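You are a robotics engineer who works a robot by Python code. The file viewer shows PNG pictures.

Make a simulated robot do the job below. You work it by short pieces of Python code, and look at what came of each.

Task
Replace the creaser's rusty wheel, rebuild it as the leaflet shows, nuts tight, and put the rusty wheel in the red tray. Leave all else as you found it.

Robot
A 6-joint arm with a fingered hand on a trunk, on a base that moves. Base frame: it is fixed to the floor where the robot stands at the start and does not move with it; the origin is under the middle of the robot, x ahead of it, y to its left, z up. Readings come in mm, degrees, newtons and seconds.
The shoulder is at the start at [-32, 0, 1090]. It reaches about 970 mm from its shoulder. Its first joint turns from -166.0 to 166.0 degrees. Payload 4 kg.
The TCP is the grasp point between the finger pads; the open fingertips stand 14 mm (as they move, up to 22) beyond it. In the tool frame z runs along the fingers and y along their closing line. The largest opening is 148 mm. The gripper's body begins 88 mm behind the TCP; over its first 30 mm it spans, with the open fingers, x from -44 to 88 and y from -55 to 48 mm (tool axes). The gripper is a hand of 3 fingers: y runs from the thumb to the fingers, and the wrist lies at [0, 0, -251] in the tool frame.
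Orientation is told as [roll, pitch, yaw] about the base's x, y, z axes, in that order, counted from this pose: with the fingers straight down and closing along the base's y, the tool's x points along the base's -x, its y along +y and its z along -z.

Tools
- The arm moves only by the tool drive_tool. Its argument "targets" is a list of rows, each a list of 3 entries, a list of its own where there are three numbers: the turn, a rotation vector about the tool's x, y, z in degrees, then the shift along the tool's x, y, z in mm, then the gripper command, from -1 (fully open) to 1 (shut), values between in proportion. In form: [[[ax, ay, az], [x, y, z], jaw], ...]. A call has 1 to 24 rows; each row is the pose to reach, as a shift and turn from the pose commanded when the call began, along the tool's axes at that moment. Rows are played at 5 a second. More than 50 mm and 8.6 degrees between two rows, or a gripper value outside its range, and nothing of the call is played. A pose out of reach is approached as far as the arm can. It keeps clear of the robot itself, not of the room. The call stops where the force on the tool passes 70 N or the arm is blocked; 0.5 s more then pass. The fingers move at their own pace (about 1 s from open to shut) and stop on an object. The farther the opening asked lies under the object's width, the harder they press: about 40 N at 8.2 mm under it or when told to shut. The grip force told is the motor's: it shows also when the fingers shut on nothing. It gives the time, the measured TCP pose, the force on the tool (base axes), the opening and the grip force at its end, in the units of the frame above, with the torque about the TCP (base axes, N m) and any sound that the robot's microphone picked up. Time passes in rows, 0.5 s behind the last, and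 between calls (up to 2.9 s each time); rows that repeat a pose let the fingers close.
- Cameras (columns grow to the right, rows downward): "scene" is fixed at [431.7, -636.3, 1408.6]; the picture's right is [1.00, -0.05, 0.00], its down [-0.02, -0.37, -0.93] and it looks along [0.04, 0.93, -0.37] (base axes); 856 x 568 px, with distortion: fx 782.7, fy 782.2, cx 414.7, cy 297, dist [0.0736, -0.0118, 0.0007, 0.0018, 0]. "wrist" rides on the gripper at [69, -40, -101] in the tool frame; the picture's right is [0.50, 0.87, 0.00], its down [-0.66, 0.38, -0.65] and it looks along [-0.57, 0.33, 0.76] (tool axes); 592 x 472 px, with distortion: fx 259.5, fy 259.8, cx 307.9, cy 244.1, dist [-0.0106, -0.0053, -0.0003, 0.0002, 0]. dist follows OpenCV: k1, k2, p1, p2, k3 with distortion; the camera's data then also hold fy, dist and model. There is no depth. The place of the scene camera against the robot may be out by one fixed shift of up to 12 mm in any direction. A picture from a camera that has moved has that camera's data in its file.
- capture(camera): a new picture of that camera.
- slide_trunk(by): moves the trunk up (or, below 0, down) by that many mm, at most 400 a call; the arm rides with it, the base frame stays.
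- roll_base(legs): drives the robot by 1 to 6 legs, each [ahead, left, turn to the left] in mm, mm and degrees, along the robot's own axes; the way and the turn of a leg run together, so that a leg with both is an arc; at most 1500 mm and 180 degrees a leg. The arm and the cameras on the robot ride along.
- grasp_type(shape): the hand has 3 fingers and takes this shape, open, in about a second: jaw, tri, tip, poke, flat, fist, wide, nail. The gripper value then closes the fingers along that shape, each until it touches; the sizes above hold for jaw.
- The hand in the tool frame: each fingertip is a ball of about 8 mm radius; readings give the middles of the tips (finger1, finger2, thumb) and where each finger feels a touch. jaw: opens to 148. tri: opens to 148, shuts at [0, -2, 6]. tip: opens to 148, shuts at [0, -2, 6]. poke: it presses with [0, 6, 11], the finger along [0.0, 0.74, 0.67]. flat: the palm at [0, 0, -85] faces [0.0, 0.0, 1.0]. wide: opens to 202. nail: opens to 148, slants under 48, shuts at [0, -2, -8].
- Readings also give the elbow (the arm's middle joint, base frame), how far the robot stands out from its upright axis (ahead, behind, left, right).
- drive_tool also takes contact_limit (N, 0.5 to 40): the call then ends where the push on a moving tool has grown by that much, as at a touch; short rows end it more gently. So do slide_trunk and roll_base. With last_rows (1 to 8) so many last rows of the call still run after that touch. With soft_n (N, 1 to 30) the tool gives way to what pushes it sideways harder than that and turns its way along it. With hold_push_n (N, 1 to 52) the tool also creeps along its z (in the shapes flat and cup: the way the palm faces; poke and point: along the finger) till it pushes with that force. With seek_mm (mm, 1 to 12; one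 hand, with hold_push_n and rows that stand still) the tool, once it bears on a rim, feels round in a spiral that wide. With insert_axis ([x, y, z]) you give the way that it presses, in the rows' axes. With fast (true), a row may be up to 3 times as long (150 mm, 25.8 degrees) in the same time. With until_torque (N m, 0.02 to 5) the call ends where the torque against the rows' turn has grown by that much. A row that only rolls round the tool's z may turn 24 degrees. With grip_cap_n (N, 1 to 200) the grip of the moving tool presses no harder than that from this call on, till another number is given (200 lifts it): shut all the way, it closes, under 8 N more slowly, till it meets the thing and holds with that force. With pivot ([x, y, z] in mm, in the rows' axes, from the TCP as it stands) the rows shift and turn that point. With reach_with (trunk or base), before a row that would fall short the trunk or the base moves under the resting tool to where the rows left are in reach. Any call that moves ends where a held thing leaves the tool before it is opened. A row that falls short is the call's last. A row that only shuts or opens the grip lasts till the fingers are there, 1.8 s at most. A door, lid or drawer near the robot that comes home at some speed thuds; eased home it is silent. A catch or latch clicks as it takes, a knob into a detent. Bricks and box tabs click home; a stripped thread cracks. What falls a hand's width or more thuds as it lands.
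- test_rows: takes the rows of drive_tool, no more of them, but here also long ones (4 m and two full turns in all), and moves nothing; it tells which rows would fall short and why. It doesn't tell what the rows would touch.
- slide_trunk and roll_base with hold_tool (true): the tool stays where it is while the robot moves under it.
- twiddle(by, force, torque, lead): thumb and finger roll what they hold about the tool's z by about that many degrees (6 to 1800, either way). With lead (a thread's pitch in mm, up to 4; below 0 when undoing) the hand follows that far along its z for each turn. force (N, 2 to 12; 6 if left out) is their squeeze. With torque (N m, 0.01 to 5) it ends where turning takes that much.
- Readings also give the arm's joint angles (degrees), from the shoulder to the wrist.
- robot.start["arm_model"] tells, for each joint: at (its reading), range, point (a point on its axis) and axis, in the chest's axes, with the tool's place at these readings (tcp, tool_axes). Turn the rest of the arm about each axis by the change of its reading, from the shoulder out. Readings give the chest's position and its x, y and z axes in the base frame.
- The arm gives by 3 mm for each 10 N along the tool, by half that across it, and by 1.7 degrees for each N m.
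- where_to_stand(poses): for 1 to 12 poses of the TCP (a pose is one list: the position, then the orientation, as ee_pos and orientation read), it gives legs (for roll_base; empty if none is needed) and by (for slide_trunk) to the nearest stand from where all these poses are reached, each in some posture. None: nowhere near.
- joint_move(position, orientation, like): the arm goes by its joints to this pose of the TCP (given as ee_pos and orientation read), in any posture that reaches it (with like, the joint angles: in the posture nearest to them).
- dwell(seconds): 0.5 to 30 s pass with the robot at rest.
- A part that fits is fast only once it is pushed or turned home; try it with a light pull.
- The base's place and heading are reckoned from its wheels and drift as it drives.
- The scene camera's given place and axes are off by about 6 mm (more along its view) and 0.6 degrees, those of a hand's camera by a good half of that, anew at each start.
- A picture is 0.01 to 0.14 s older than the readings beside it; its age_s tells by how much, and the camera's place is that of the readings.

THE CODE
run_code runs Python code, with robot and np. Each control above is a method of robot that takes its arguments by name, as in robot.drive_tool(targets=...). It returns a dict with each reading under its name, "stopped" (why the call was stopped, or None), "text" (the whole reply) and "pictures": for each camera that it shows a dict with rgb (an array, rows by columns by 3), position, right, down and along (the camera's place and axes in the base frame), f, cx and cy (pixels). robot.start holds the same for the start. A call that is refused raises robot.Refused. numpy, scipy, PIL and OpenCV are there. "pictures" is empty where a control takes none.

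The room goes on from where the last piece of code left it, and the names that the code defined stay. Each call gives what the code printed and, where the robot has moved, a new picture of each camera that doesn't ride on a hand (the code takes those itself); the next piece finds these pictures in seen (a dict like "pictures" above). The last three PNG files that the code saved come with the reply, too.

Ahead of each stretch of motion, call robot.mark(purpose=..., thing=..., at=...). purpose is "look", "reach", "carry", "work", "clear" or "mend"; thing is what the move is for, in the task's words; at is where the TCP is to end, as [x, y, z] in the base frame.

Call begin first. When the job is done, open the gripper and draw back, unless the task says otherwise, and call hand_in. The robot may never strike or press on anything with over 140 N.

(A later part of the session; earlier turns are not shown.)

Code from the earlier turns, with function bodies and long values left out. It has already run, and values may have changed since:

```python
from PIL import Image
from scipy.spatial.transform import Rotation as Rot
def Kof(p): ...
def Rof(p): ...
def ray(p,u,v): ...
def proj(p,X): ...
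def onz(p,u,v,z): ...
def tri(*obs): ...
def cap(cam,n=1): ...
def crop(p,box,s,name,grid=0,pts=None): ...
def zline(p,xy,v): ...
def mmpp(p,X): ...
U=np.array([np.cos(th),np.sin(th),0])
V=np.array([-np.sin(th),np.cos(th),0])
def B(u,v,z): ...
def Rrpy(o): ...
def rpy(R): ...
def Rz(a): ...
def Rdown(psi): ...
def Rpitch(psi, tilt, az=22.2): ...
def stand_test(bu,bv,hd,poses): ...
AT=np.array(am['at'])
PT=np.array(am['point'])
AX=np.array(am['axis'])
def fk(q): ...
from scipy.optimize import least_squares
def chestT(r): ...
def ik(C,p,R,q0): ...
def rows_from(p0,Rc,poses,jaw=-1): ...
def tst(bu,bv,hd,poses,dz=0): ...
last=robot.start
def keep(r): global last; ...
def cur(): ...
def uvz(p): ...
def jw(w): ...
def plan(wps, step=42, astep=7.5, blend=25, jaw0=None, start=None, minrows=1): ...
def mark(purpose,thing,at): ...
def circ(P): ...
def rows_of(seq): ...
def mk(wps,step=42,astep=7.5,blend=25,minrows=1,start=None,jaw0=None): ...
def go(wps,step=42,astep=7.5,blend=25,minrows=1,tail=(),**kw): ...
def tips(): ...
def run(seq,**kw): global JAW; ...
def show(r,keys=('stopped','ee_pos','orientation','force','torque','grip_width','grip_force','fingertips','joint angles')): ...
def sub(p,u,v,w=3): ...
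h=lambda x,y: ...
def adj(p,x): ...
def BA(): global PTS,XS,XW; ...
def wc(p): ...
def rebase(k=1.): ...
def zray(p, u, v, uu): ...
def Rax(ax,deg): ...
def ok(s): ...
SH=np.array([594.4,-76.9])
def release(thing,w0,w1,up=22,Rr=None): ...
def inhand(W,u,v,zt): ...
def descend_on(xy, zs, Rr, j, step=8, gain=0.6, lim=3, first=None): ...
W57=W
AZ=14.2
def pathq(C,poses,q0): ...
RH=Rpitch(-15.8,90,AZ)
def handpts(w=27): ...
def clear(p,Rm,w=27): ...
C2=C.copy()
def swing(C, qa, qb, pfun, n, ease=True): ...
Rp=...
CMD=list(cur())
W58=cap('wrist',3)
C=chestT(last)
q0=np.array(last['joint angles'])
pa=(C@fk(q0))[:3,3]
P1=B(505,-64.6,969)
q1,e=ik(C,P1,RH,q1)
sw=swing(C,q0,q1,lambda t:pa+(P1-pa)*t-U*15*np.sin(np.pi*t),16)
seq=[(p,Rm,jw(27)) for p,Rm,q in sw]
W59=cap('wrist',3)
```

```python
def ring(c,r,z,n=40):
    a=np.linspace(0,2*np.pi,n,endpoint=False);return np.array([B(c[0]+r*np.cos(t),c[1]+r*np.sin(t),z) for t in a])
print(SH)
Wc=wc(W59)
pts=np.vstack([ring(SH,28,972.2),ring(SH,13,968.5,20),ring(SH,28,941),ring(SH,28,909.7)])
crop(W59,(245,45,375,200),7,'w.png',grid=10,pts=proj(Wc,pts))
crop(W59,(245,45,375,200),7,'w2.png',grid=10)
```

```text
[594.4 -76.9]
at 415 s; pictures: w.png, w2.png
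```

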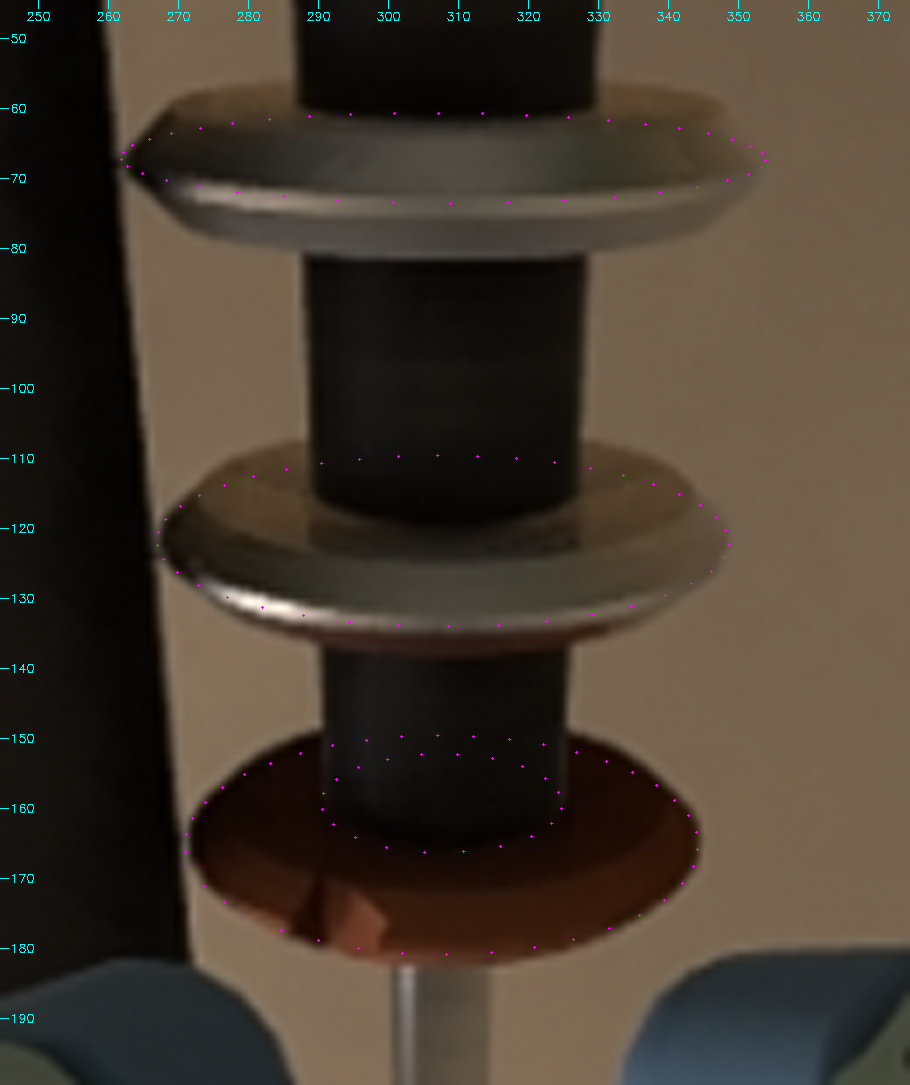

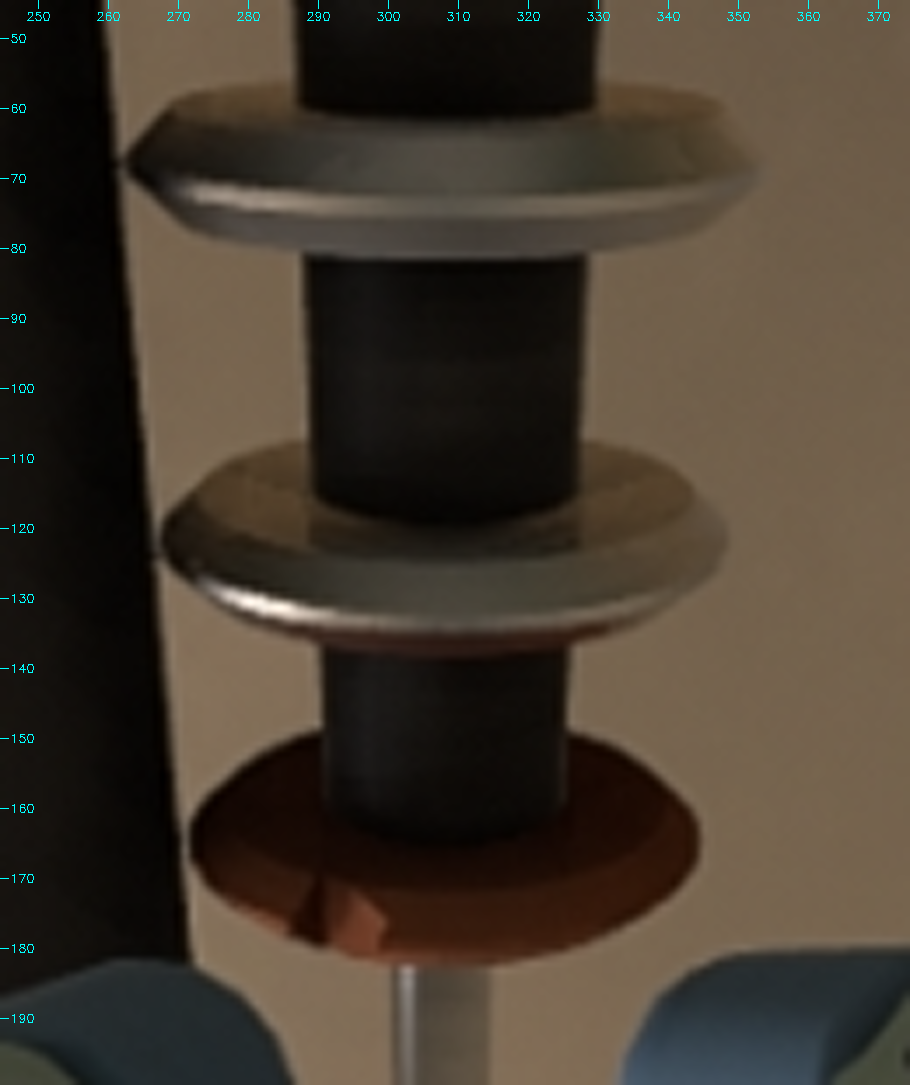

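```python
AH=RH[:,2].copy();SHp=B(594.4,-77.0,0)
def front(d,z): return SHp-AH*d+np.array([0,0,z])
print(uvz(front(25.5,969)),uvz(front(48,969)))
r=go([(front(47,969),RH,jw(28))],step=20)
W60=cap('wrist',3);Wc=wc(W60)
crop(W60,(235,110,385,290),6,'w.png',grid=10,pts=proj(Wc,np.vstack([ring(SH,28,972.2),ring(SH,13,968.5,20),ring(SH,28,941)])))
p,Rm=cur();print([uvz(p+Rm@np.array(t)).round(1) for t in last['fingertips']])
```

```text
[569.1 -73.5 969. ] [546.9 -70.3 969. ]
ee_pos: [534.7, 140.5, 968.9] | orientation: [90.0, -60.2, -75.8] | force: [0.2, 1.0, -1.0] | torque: [-0.02, -0.02, 0.04] | grip_width: 26.8 | grip_force: 0.0 | fingertips: [[18.6, 10.5, 6.9], [-18.7, 11.3, 6.3], [0.1, -22.1, 6.5]] | joint angles: [-14.4, 39.4, 0.0, 127.9, 0.3, -86.2, -62.4]
   uvz [548.1 -71.9 968.9] meas-cmd [ 0.3 -1.5 -0.1] [-0.2 -0.  -0. ] F uvz [ 0.6  0.9 -1. ]
[array([557.5, -54.7, 958. ]), array([554.5, -72.3, 990.7]), array([551.9, -91.8, 957.8])]
at 416 s; pictures: scene, w.png
```

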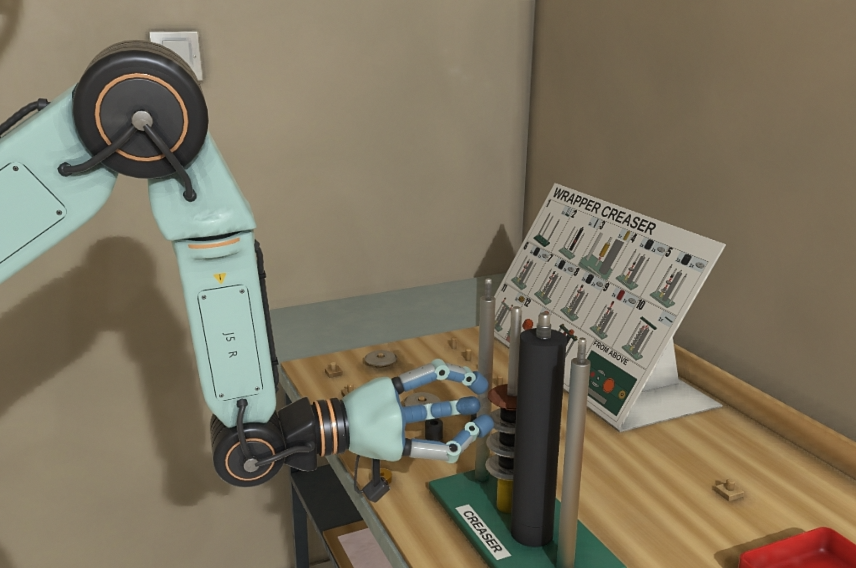

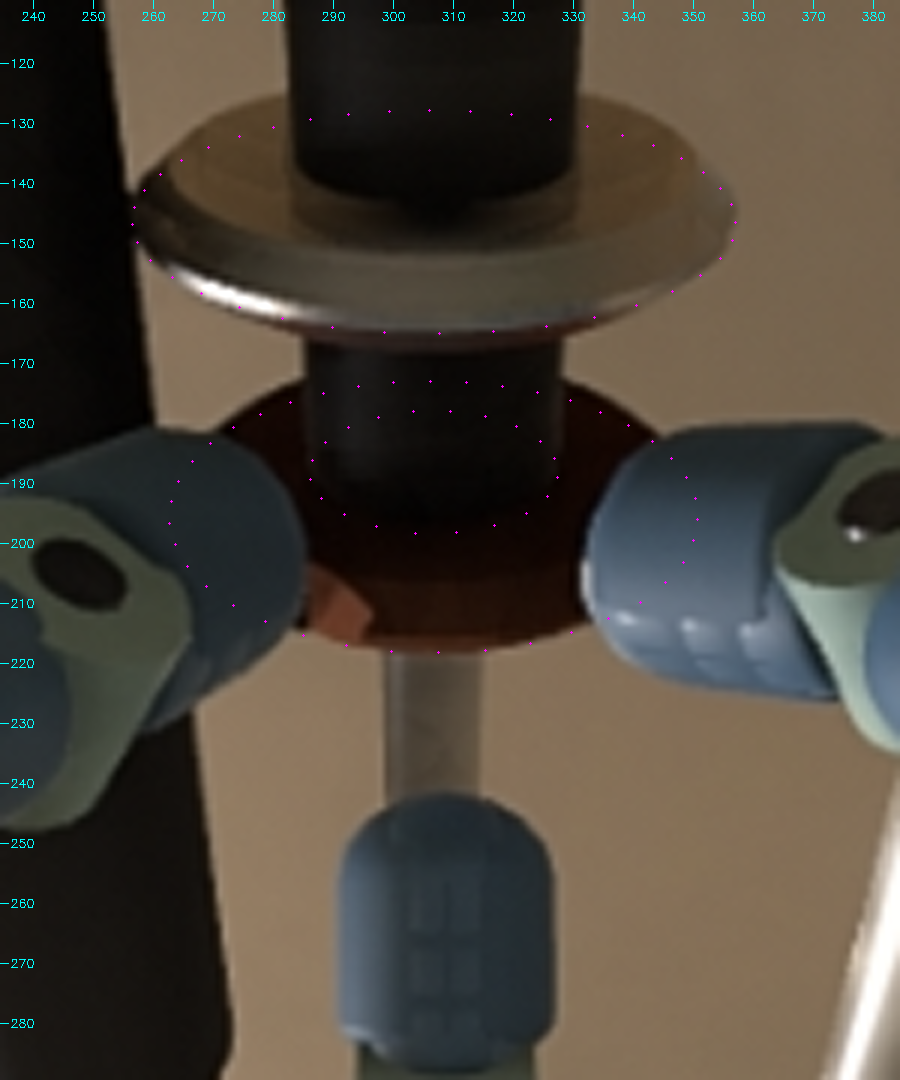

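```python
tgt=front(26,968.8)+V*1.2-U*.2
r=go([(tgt,RH,jw(28))],step=9,contact_limit=3)
W61=cap('wrist',3);Wc=wc(W61)
crop(W61,(235,130,385,310),6,'w.png',grid=10,pts=proj(Wc,np.vstack([ring(SH,28,972.2),ring(SH,13,968.5,20),ring(SH,28,941)])))
p,Rm=cur();print([uvz(p+Rm@np.array(t)).round(1) for t in last['fingertips']], 'shaft in tool',Rm.T@(SHp+[0,0,972.2]-p))
```

```text
ee_pos: [553.0, 148.5, 968.6] | orientation: [90.0, -60.2, -75.9] | force: [0.3, -0.6, -0.4] | torque: [-0.01, 0.01, -0.01] | grip_width: 26.8 | grip_force: 0.1 | fingertips: [[18.6, 10.5, 6.9], [-18.7, 11.3, 6.3], [0.1, -22.1, 6.5]] | joint angles: [-14.7, 40.0, 0.0, 124.2, 0.6, -83.1, -62.5]
   uvz [568.1 -71.5 968.6] meas-cmd [-0.3  0.7 -0.2] [-0.2 -0.  -0.1] F uvz [ 0.1 -0.7 -0.4]
[array([577.5, -54.3, 957.7]), array([574.4, -71.8, 990.4]), array([571.9, -91.3, 957.5])] shaft in tool [-4.   0.2 26.8]
at 418 s; pictures: scene, w.png
```

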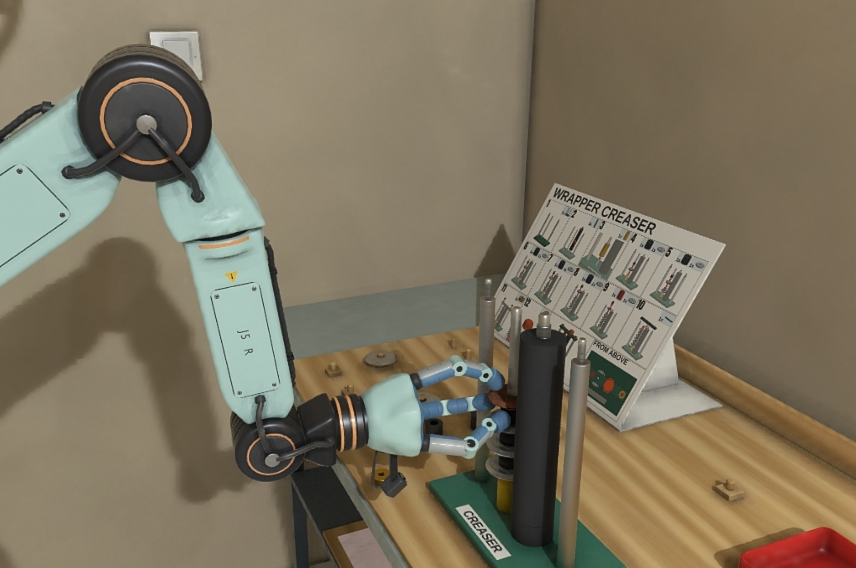

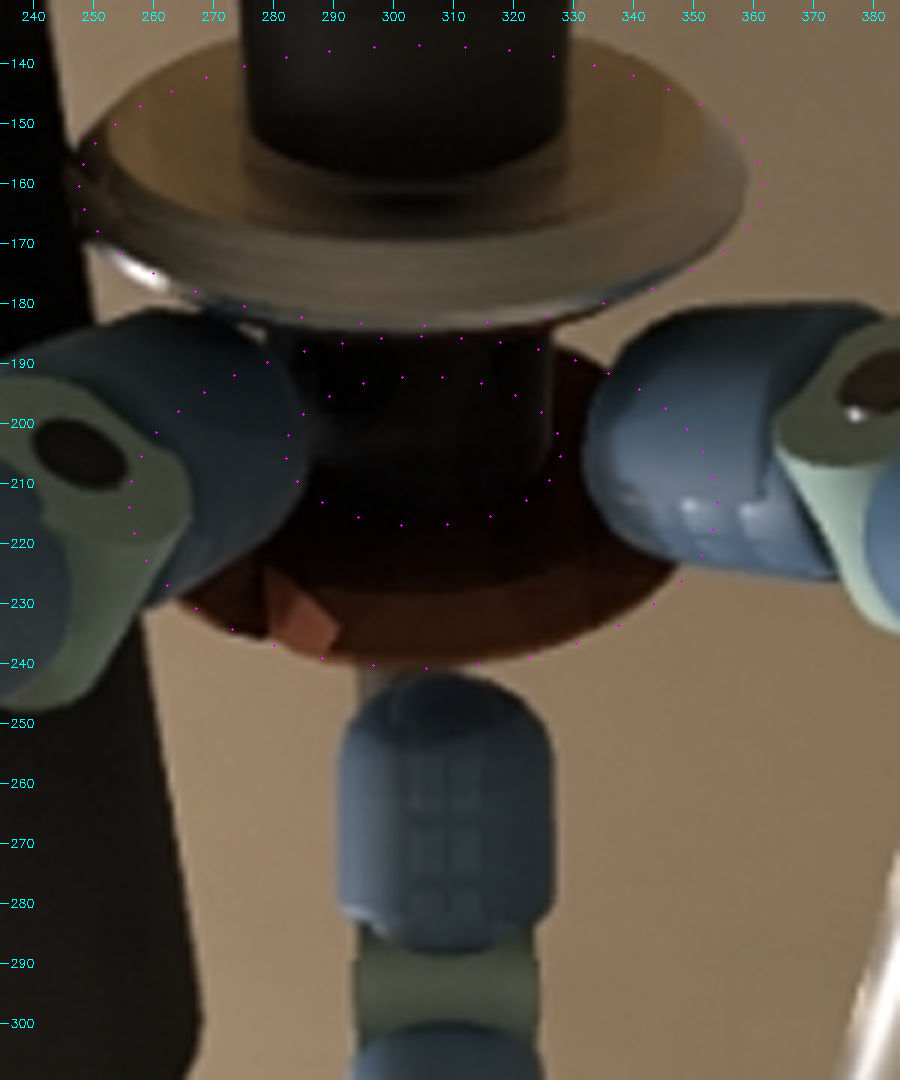

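```python
LAT=np.cross([0,0,1.],AH)   # to the left of the approach
t2=CMD[0]-LAT*3.6+AH*1.0+np.array([0,0,.2])
r=run([(t2,RH,jw(25)),(t2,RH,jw(18)),(t2,RH,jw(5)),(t2,RH,jw(5))],grip_cap_n=18)
W62=cap('wrist',3);Wc=wc(W62)
crop(W62,(235,130,385,310),6,'w.png',grid=10,pts=proj(Wc,np.vstack([ring(SH,28,972.2),ring(SH,13,968.5,20),ring(SH,28,941)])))
p,Rm=cur();print([uvz(p+Rm@np.array(t)).round(1) for t in last['fingertips']], 'shaft in tool',Rm.T@(SHp+[0,0,972.2]-p))
S12=cap('scene',3);crop(S12,(440,330,560,470),7,'s.png',grid=10)
```

```text
ee_pos: [555.0, 145.9, 968.6] | orientation: [90.0, -60.2, -75.9] | force: [0.9, 0.1, 0.6] | torque: [-0.02, 0.01, -0.05] | grip_width: 13.8 | grip_force: 14.1 | fingertips: [[7.2, 1.0, 2.3], [-11.5, 7.4, 4.1], [-0.1, -10.1, 3.3]] | joint angles: [-14.2, 40.0, 0.0, 124.1, 0.1, -83.0, -62.3]
   > mean force: [0.55, 0.06, 0.0]
   > touch: [[2.0, 2.2, 2.0], [-7.2, 4.7, 3.5], [-2.8, -5.5, 4.0]]
   uvz [569.  -74.6 968.6] meas-cmd [ 0.   1.3 -0.4] [-0.2 -0.  -0.1] F uvz [ 0.9 -0.2  0.6]
[array([571.9, -70.5, 962.8]), array([573.1, -74.5, 982.3]), array([571. , -83.8, 963.7])] shaft in tool [-2.5  2.8 25.5]
at 419 s; pictures: scene, w.png, s.png
```

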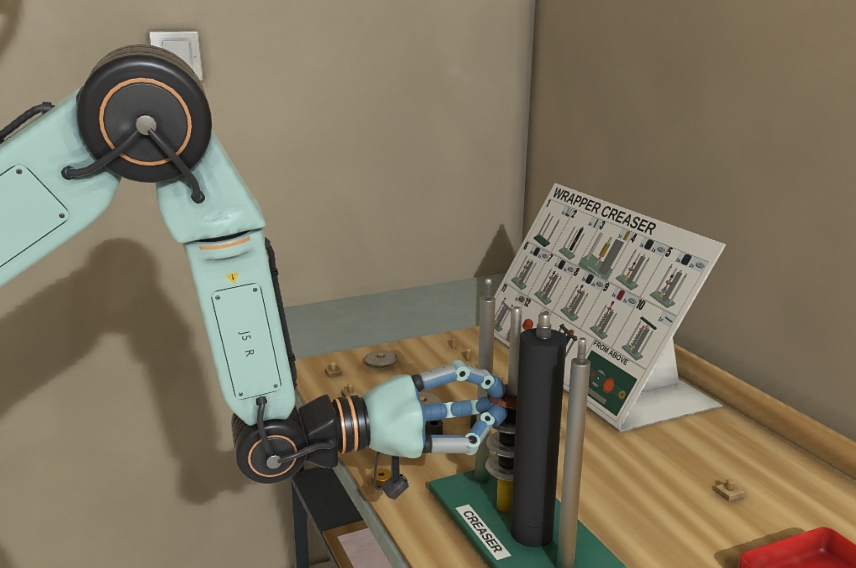

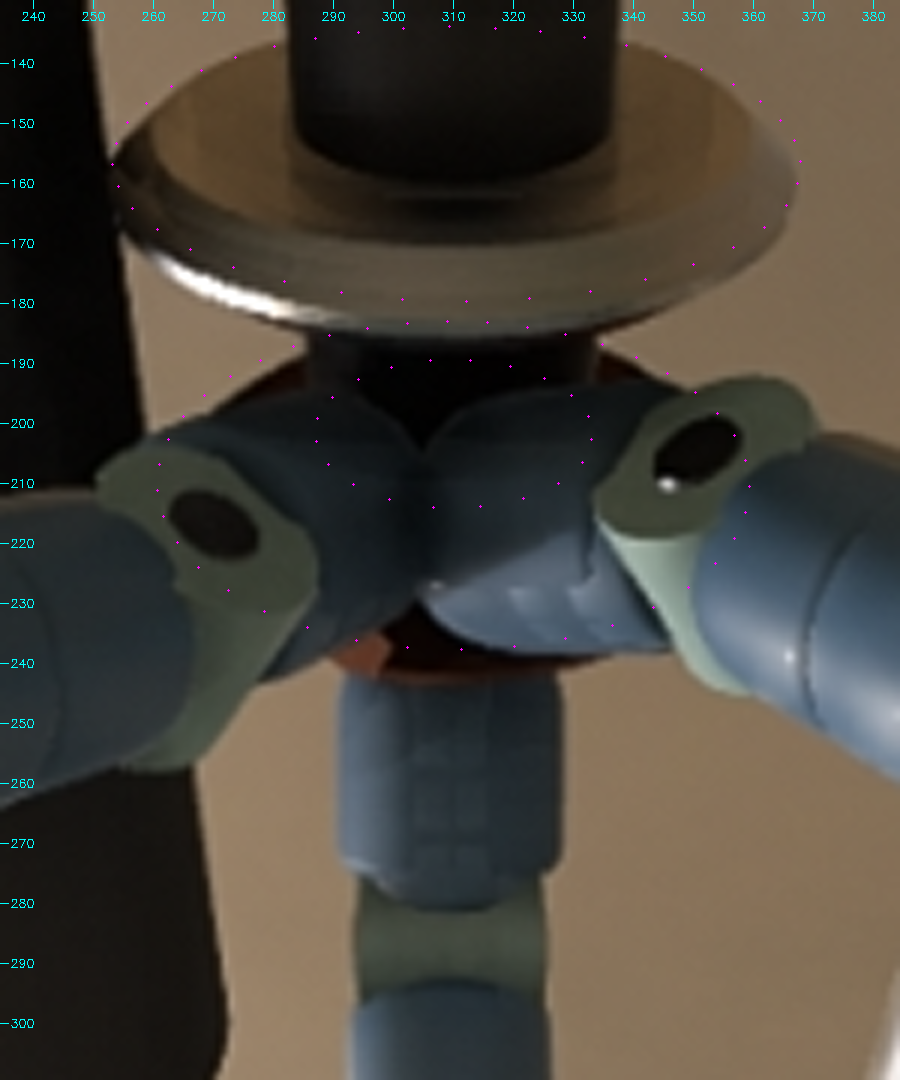

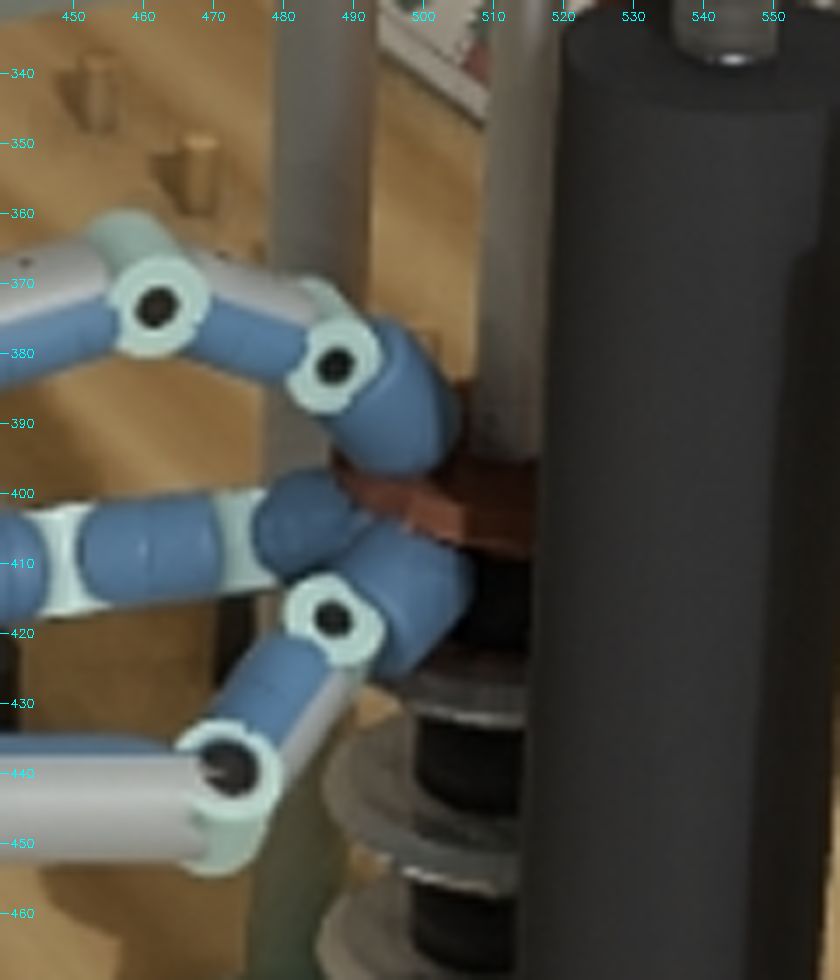

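```python
c=robot.capture(camera='wrist');print(c['text'][:900])
for Wx in (W61,W62,c['pictures']['wrist']): print(uvz(Wx['position']),np.round(Wx['along'],4),Wx.get('age_s'))
```

```text
taken
[470.  -57.9 889.1] [0.7 0.2 0.7] 0.039
[469.2 -60.7 890.8] [0.7 0.2 0.7] 0.02
[469.2 -60.7 890.8] [0.7 0.2 0.7] 0.02
at 419 s; pictures: none, as the robot has not moved
```

```python
np.set_printoptions(precision=3,suppress=True)
cp=np.array([69,-40,-101.])
Rct=None
for nm,Wx in (('58',W58),('59',W59),('60',W60),('61',W61),('62',W62)):
    print(nm,uvz(Wx['position']),uvz(Wx['along']),uvz(Wx['right']))
p,Rm=cur();print(uvz(p+Rm@cp),uvz(Rm@np.array([-.57,.33,.76])/np.linalg.norm([-.57,.33,.76])))
print(c.keys())
np.set_printoptions(precision=1,suppress=True)
```

```text
58 [ 436.344  192.933 1063.3  ] [ 0.647 -0.092 -0.757] [ 0.137  0.99  -0.003]
59 [405.513 -50.676 887.9  ] [ 0.749 -0.104  0.654] [ 0.139  0.99  -0.003]
60 [449.132 -56.272 887.8  ] [ 0.749 -0.104  0.654] [ 0.139  0.99  -0.003]
61 [469.975 -57.865 889.1  ] [ 0.749 -0.106  0.654] [ 0.142  0.99  -0.002]
62 [469.25  -60.701 890.8  ] [ 0.749 -0.106  0.654] [ 0.142  0.99  -0.002]
[468.934 -60.801 888.845] [ 0.749 -0.103  0.655]
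dict_keys(['stopped', 'text', 'taken', 'pictures'])
at 419 s; pictures: none, as the robot has not moved
```

```python
mark('carry','rusty wheel',B(820,-345,830))
c0=CMD[0].copy()
r=go([(c0+[0,0,30],RH,jw(5))],step=10,contact_limit=4)
W63=cap('wrist',3)
crop(W63,(235,110,385,290),6,'w.png',grid=10)
p,Rm=cur();print([uvz(p+Rm@np.array(t)).round(1) for t in last['fingertips']])
S13=cap('scene',3);crop(S13,(440,320,560,460),7,'s.png',grid=10)
```

```text
ee_pos: [555.2, 145.0, 1000.1] | orientation: [89.8, -60.1, -75.7] | force: [-0.6, 0.7, -0.8] | torque: [-0.02, 0.04, 0.01] | grip_width: 13.2 | grip_force: 18.1 | fingertips: [[6.3, 2.7, 2.3], [-11.9, 6.9, 5.0], [-0.4, -9.0, 3.1]] | joint angles: [-14.2, 35.0, 0.0, 125.6, 0.0, -79.4, -62.4]
   > touch: [[2.6, 1.4, 5.5], [-8.8, 4.4, 3.8], [-1.5, -5.4, 2.6]]
   uvz [ 568.8  -75.5 1000.1] meas-cmd [-0.1  0.4  1.1] [-0.1  0.1 -0.1] F uvz [-0.3  0.9 -0.8]
[array([571.9, -70.4, 996. ]), array([ 573.8,  -76.2, 1013.8]), array([570.8, -83.9, 996. ])]
at 421 s; pictures: scene, w.png, s.png
```

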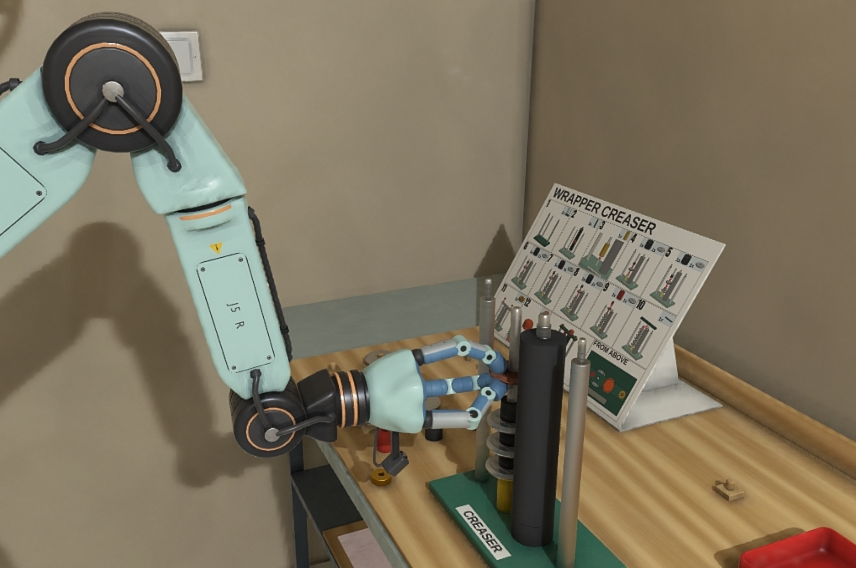

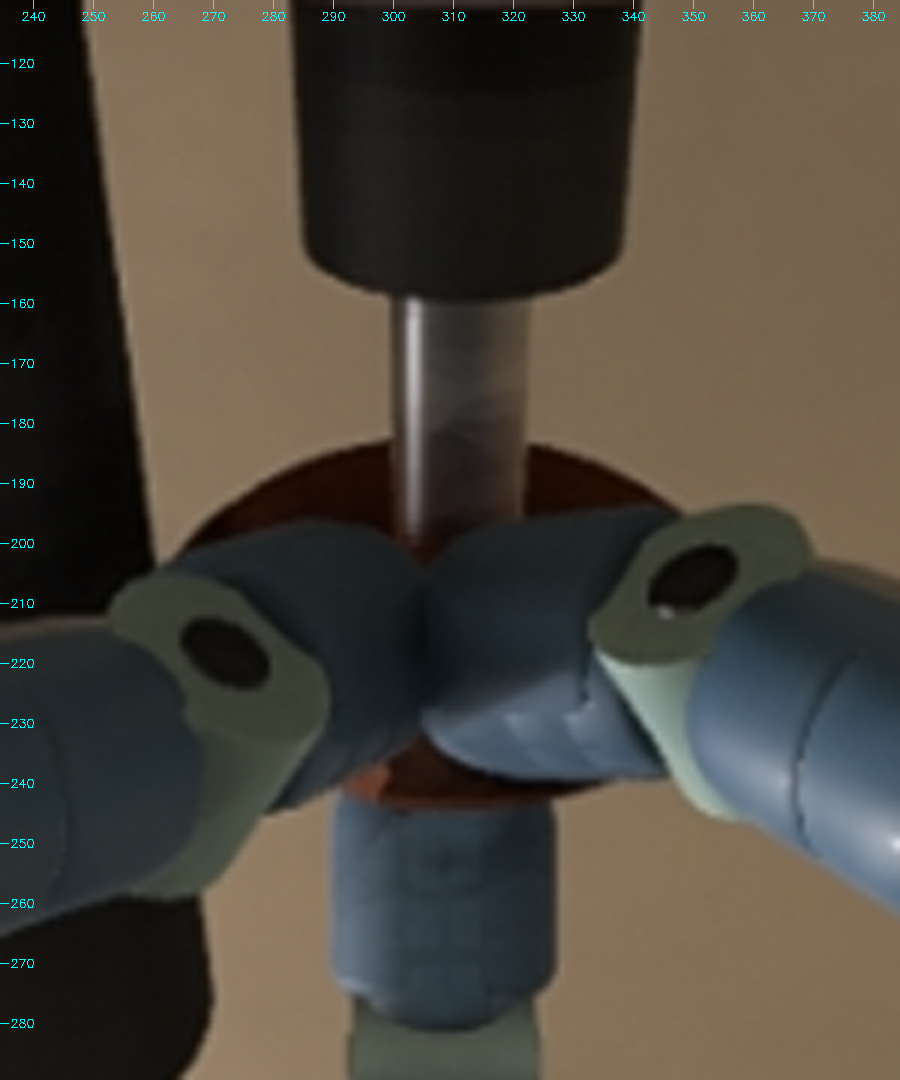

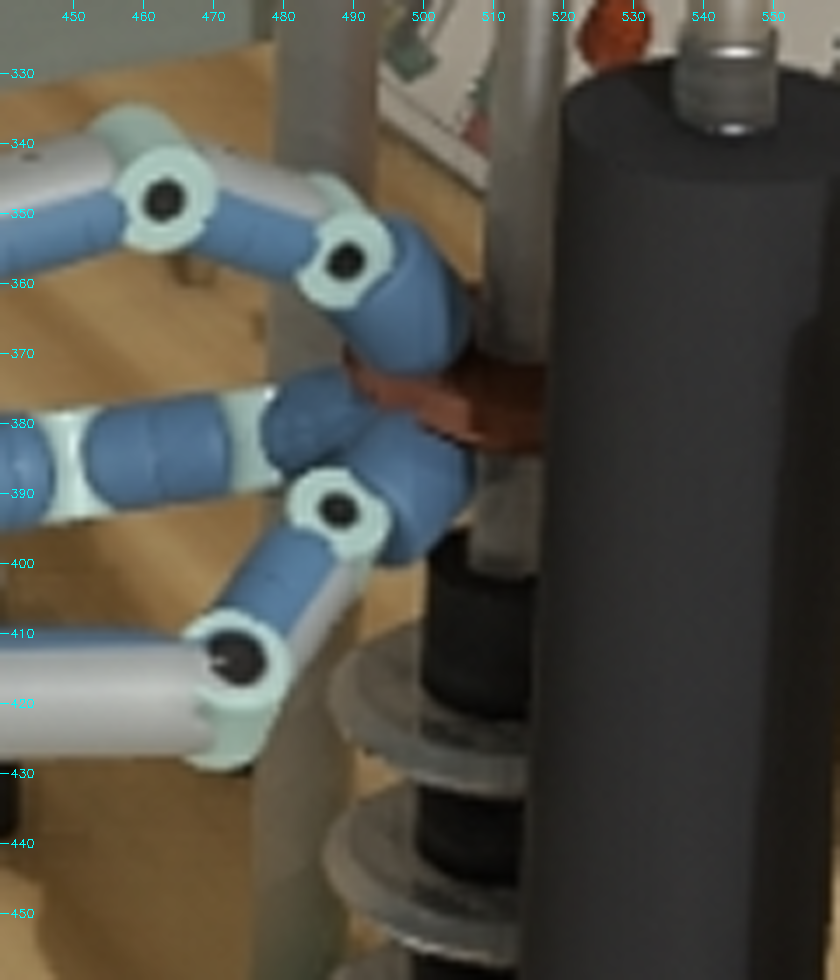

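```python
mark('work','rusty wheel',CMD[0]+AH*5.5)
RH5=Rpitch(-15.8,95,AZ)
c0=CMD[0].copy()
r=run([(c0,RH,jw(5))]+[(c0+AH*5.5*t,Rpitch(-15.8,90+5*t,AZ),jw(5)) for t in (.33,.67,1)],grip_cap_n=4,contact_limit=9)
W64=cap('wrist',3)
crop(W64,(235,110,385,290),6,'w.png',grid=10)
p,Rm=cur();print([uvz(p+Rm@np.array(t)).round(1) for t in last['fingertips']])
S14=cap('scene',3);crop(S14,(440,320,560,460),7,'s.png',grid=10)
```

```text
ee_pos: [556.9, 147.1, 998.6] | orientation: [99.5, -59.7, -84.3] | force: [-4.5, -2.0, -2.8] | torque: [-0.01, -0.01, -0.03] | grip_width: 13.5 | grip_force: 3.9 | fingertips: [[7.6, 2.2, 2.1], [-13.1, 7.0, 5.4], [-1.0, -10.6, 4.1]] | joint angles: [-14.3, 38.7, 0.0, 123.9, 0.1, -86.3, -62.4]
   > touch: [[2.7, 4.5, 6.7], [-8.6, 2.6, 3.8], [-3.7, -6.7, 4.5]]
   uvz [571.2 -74.2 998.6] meas-cmd [-3.2  2.4 -0.4] [-0.1  0.2 -0.3] F uvz [-4.9 -0.2 -2.8]
[array([574.5, -68.9, 993.3]), array([ 575.2,  -75.3, 1013.8]), array([574.2, -84.4, 994.5])]
at 422 s; pictures: scene, w.png, s.png
```

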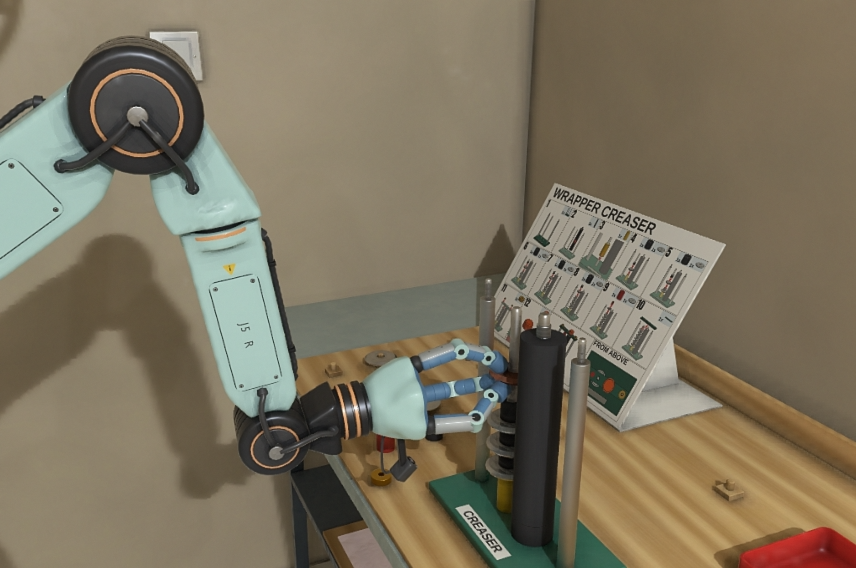

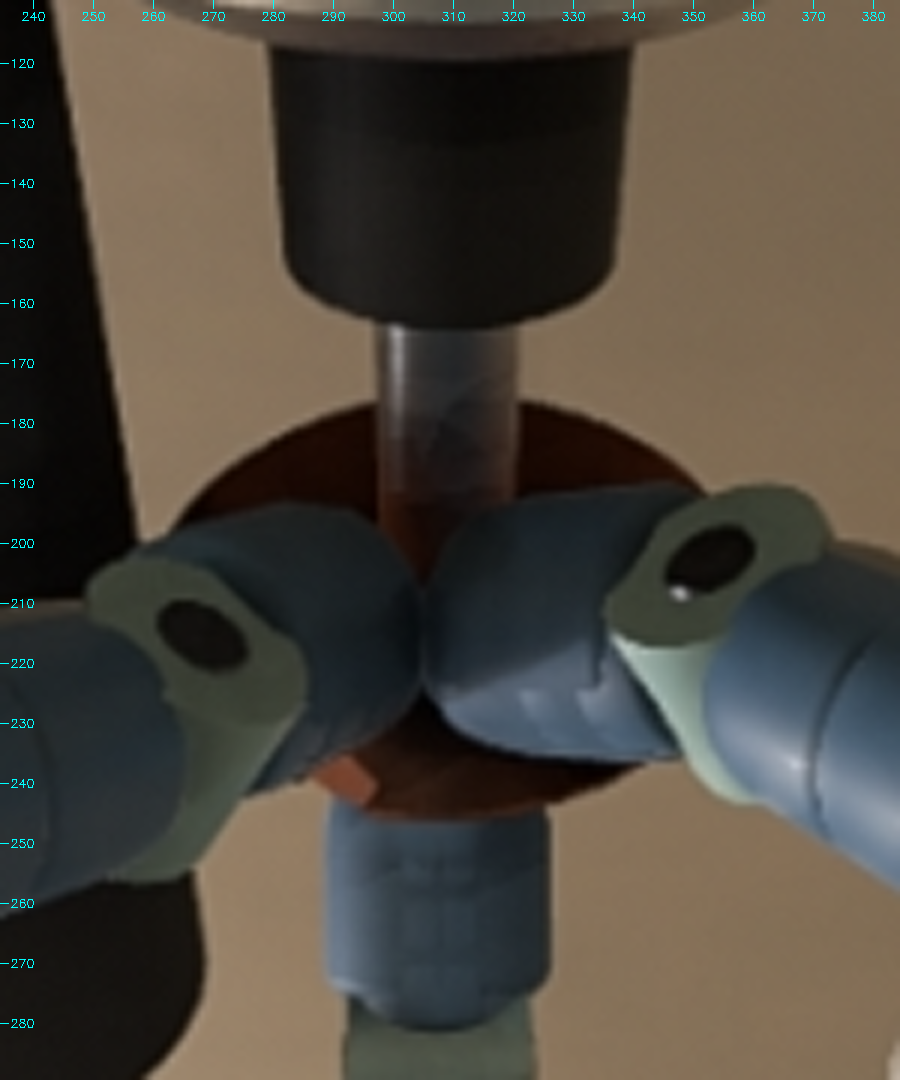

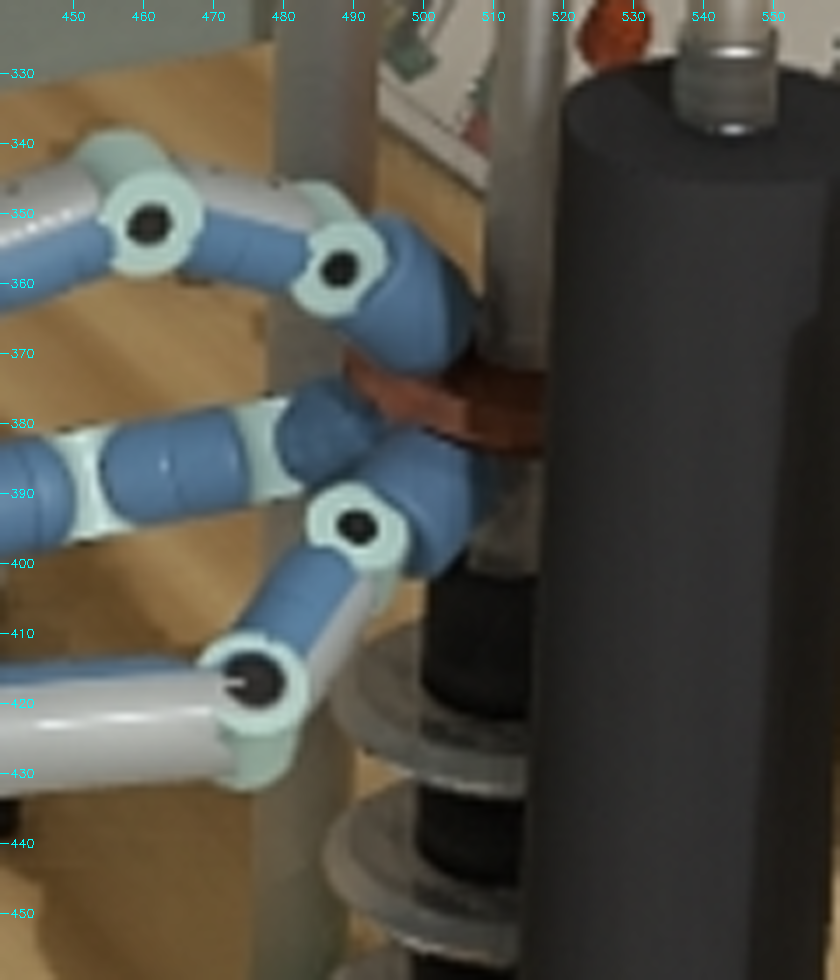

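```python
def wcr(Wx):
    # wrist camera placed by the pose reading instead of the picture's own (noisier) place
    p,Rm=cur();q=dict(Wx);q['position']=p+Rm@cp;return wc(q)
def fit_tilt(Wc,yfar,ynear):
    def f(x):
        zc,th=x;c=SHp+[0,0,zc];d=AH*np.cos(np.radians(th))-np.array([0,0,1])*np.sin(np.radians(th));n=np.cross(d,LAT)
        far=proj(Wc,[c+28*d,c+24.2*d-4*n])[:,1].min();near=proj(Wc,[c-28*d+.5*n,c-24.2*d+4*n])[:,1].max()
        return [far-yfar,near-ynear]
    return least_squares(f,[1000,3]).x
print(fit_tilt(wcr(W64),175.7,246.5))
```

```text
[1001.7    4.7]
at 422 s; pictures: none, as the robot has not moved
```

```python
mark('carry','rusty wheel',B(815,-350,855))
RH8=Rpitch(-15.8,98,AZ)
c1=B(571.2,-75.6,999)
seq=[(c1,RH5,jw(4)),(c1+[0,0,4],Rpitch(-15.8,96.5,AZ),jw(4))]+[(c1+[0,0,z],RH8,jw(4)) for z in (12,24,38,52,66,80,94,104)]
if ok(seq): r=run(seq,grip_cap_n=20,contact_limit=5)
W65=cap('wrist',2)
crop(W65,(235,110,385,290),6,'w.png',grid=10)
p,Rm=cur();print([uvz(p+Rm@np.array(t)).round(1) for t in last['fingertips']])
S15=cap('scene',3);crop(S15,(440,250,560,390),7,'s.png',grid=10)
```

```text
ee_pos: [556.9, 146.8, 1102.7] | orientation: [105.6, -59.3, -89.3] | force: [-0.6, -0.2, -1.8] | torque: [-0.04, 0.06, -0.04] | grip_width: 13.5 | grip_force: 20.1 | fingertips: [[7.3, 0.2, 2.8], [-10.8, 6.0, 4.2], [0.2, -8.5, 3.1]] | joint angles: [-15.0, 24.8, 0.0, 126.6, 0.6, -78.2, -62.8]
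   > touch: [-, [-8.3, 3.6, 4.1], [-0.3, -4.6, 2.9]]
   uvz [ 571.1  -74.5 1102.7] meas-cmd [-0.1  1.1 -0.3] [-0.3  0.  -0. ] F uvz [-0.6  0.  -1.8]
[array([ 575.2,  -71.2, 1096.9]), array([ 573.5,  -75. , 1115.5]), array([ 573.7,  -82.2, 1098.8])]
at 427 s; pictures: scene, w.png, s.png
```

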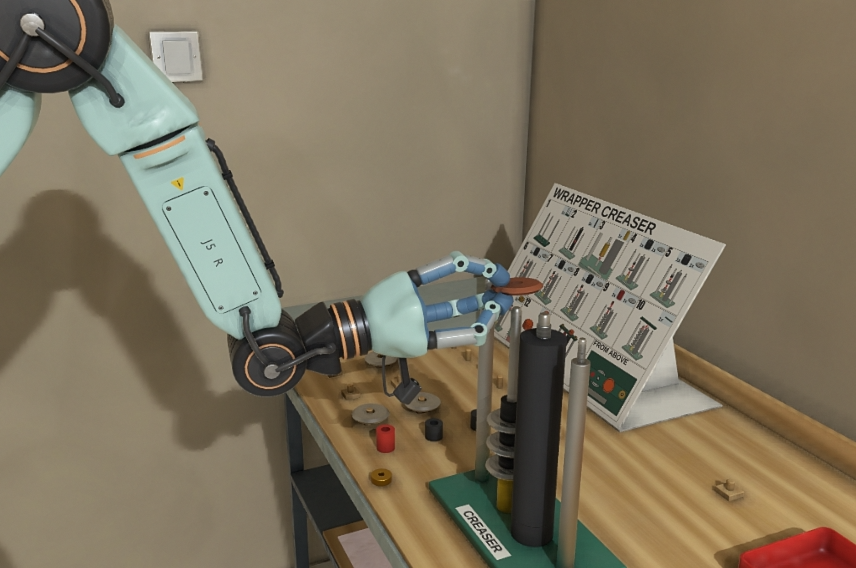

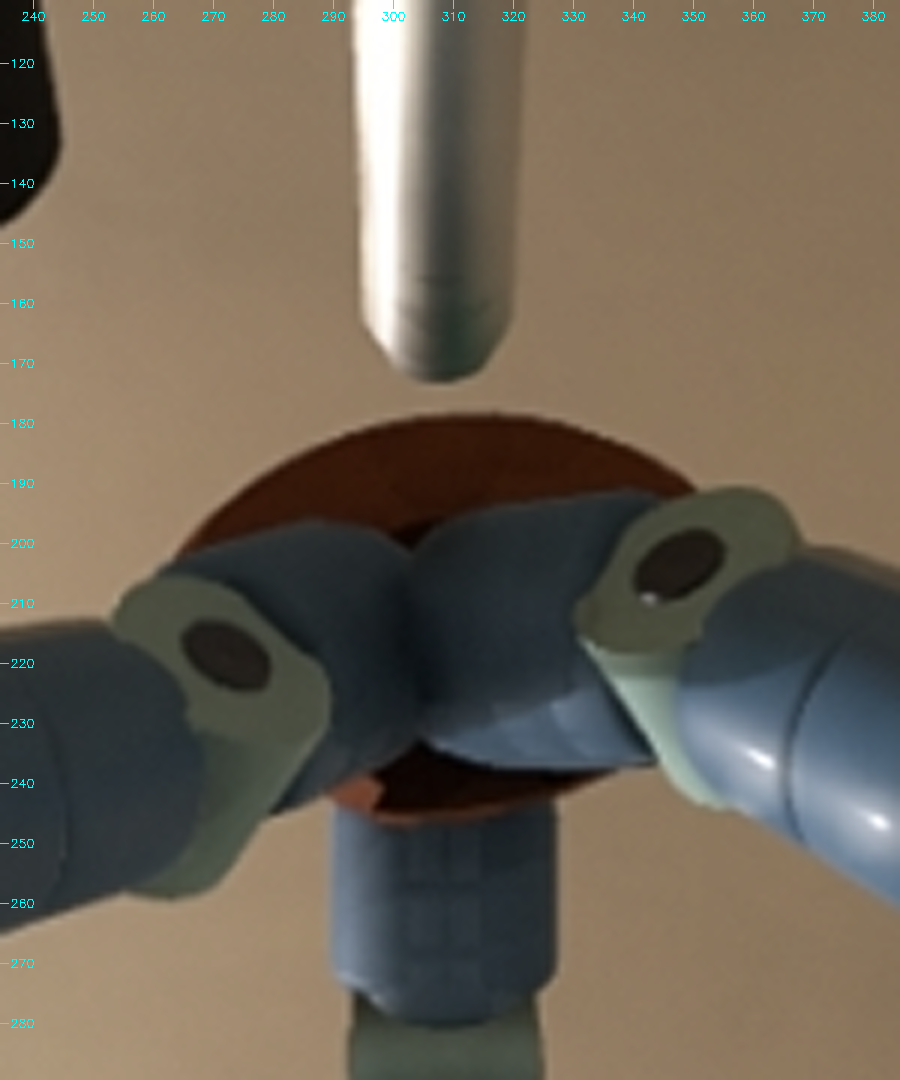

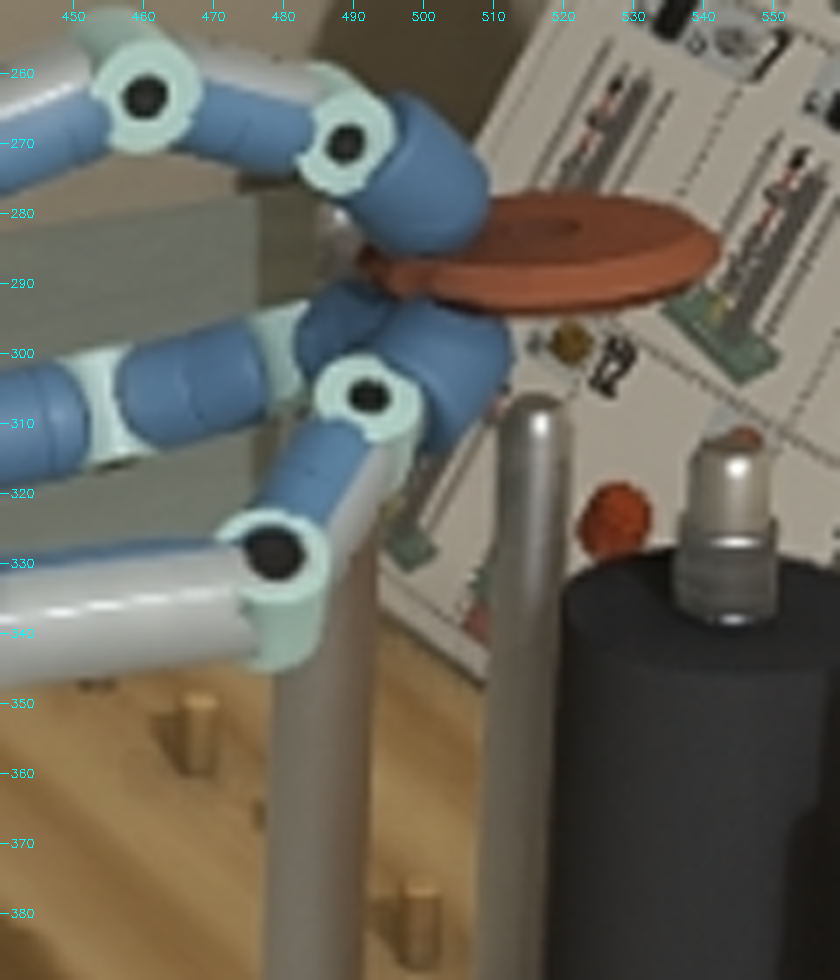

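```python
def armpts(C,q):
    T=np.eye(4);P={}
    for i in range(7):
        if i==2: continue
        P[i]=(C@T@np.r_[PT[i],1])[:3]
        R_=Rot.from_rotvec(AX[i]/np.linalg.norm(AX[i])*np.radians(q[i]-AT[i])).as_matrix();M=np.eye(4);M[:3,:3]=R_;M[:3,3]=PT[i]-R_@PT[i];T=T@M
    return P
POSTS=[((595,-12.7),9.4,1094),((592.7,-197),9.4,1094),((593.5,-131),23.5,1070),((593.5,-131),6,1095),((594.4,-77.1),6,1082),((594.4,-77.1),28,970)]
def clearX(X,rad):
    X=np.array([uvz(x) for x in X]);out=[]
    for (c,r,zt) in POSTS:
        dr=np.maximum(np.hypot(X[:,0]-c[0],X[:,1]-c[1])-r,0);dz=np.maximum(X[:,2]-zt,0)
        out.append((np.hypot(dr,dz)-rad).min())
    return round(min(out))
def armclear(C,q):
    P=armpts(C,q);return clearX([P[3]+(P[5]-P[3])*t for t in np.linspace(0,1,15)],50)
def wheelpts(p,Rm):
    up=np.array([-.866,.5,0]);lat=np.array([.5,.866,0]);c=np.array([0,0,24.])+up*2
    return [p+Rm@(c+28*(np.cos(a)*np.array([0,0,1.])+np.sin(a)*lat)) for a in np.linspace(0,6.28,16)]
C=chestT(last);q0=np.array(last['joint angles']);pa=(C@fk(q0))[:3,3];print(pa,cur()[0])
sh=C[:3,3]+C[:3,:3]@PT[1];print(uvz(sh))
def inplane(C,p,tilt,qg):
    s=C[:3,3]+C[:3,:3]@PT[1];az=np.degrees(np.arctan2(*(p-s)[1::-1]));Rm=Rpitch(az-30,tilt,az);q,e=ik(C,p,Rm,qg);return Rm,q,e,az
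P2=B(600,-322,1000)
R2,q2,e,az=inplane(C,P2,45,[10,20,0,90,0,20,-60]);print(q2,e,az)
def bez(a,b,c): return lambda t:(1-t)**2*a+2*t*(1-t)*b+t*t*c
sw=swing(C,q0,q2,bez(pa,B(575,-270,1190),P2),14)
Rp=cur()[1];pp=pa
for p,Rm,q in sw:
    print(uvz(p).round(),q.round(),round(np.linalg.norm(p-pp)),round(np.degrees(Rot.from_matrix(Rp.T@Rm).magnitude()),1),clear(p,Rm,10)[0].min(),'wheel',clearX(wheelpts(p,Rm),5),'arm',armclear(C,q));Rp=Rm;pp=p
C3=C.copy();C3[:3,3]+=[150,0,0]
for P,t in (((815,-365,854),35),((815,-345,854),35),((810,-365,852),40),((790,-370,900),38)):
    Rm,q,e,az=inplane(C3,B(*P),t,[10,40,0,60,0,20,-60]);p=B(*P)
    print(P,q.round(),round(e,1),round(az,1),clear(p,Rm,10),armclear(C3,q),'cam',uvz(p+Rm@cp),'wheel low',uvz(min(wheelpts(p,Rm),key=lambda x:x[2])))
```

```text
[ 557.4  147.5 1102.8] [ 556.9  146.8 1102.7]
[ -62.6    9.3 1090.1]
[  4.7  30.    0.   88.2   4.6   7.7 -64.1] 2.968821051798785e-12 -4.367012177232245
[ 572.  -91. 1110.] [-14.  22.   0. 126.   1. -73. -63.] 18 2.8 15.0 wheel 15 arm 206
[ 573. -120. 1120.] [-11.  19.   0. 125.   1. -64. -63.] 31 4.9 13.0 wheel 27 arm 203
[ 574. -148. 1127.] [ -9.  16.   0. 124.   1. -56. -63.] 28 4.8 17.0 wheel 27 arm 202
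[ 575. -173. 1130.] [ -7.  14.   0. 121.   2. -47. -63.] 26 4.7 19.0 wheel 30 arm 202
[ 577. -197. 1130.] [ -5.  13.   0. 118.   2. -39. -63.] 24 4.6 19.0 wheel 31 arm 201
[ 579. -219. 1126.] [ -3.  13.   0. 115.   2. -32. -63.] 22 4.6 13.0 wheel 23 arm 200
[ 581. -239. 1118.] [ -1.  14.   0. 112.   3. -25. -63.] 22 4.5 7.0 wheel 22 arm 198
[ 584. -258. 1107.] [  0.  15.   0. 108.   3. -19. -64.] 21 4.4 14.0 wheel 31 arm 192
[ 586. -274. 1093.] [  1.  17.   0. 104.   3. -13. -64.] 22 4.4 21.0 wheel 46 arm 181
[ 589. -289. 1075.] [  2.  20.   0. 101.   4.  -7. -64.] 23 4.3 29.0 wheel 61 arm 168
[ 593. -302. 1054.] [  3.  23.   0.  97.   4.  -2. -64.] 25 4.3 38.0 wheel 74 arm 154
[ 596. -313. 1029.] [  4.  26.   0.  93.   4.   3. -64.] 28 4.3 45.0 wheel 86 arm 138
[ 599. -319. 1009.] [  5.  29.   0.  90.   4.   6. -64.] 21 3.0 47.0 wheel 93 arm 126
[ 600. -322. 1000.] [  5.  30.   0.  88.   5.   8. -64.] 9 1.3 48.0 wheel 96 arm 120
(815, -365, 854) [  1.  55.   0.  60.   0.  21. -60.] 0.0 -1.1 (array([244.,  79., 120., 137., 186., 182.]), 836) 14 cam [ 701.7 -316.4  891. ] wheel low [ 843.9 -377.4  812.6]
(815, -345, 854) [ -0.  53.   0.  63.  -0.  19. -60.] 0.0 0.3 (array([227.,  65., 104., 122., 170., 167.]), 836) 3 cam [ 700.6 -299.1  891. ] wheel low [ 844.2 -356.8  812.6]
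(810, -365, 852) [  1.  52.   0.  68.   1.  11. -61.] 0.0 -1.2 (array([231.,  60., 105., 122., 173., 164.]), 834) 11 cam [ 694.3 -315.1  878.1] wheel low [ 842.1 -378.9  813.5]
(790, -370, 900) [  2.  46.   0.  72.   1.  15. -61.] 0.0 -2.1 (array([234.,  59., 108., 123., 175., 189.]), 882) 34 cam [ 676.  -318.6  930.5] wheel low [ 820.6 -383.8  860.3]
at 427 s; pictures: none, as the robot has not moved
```

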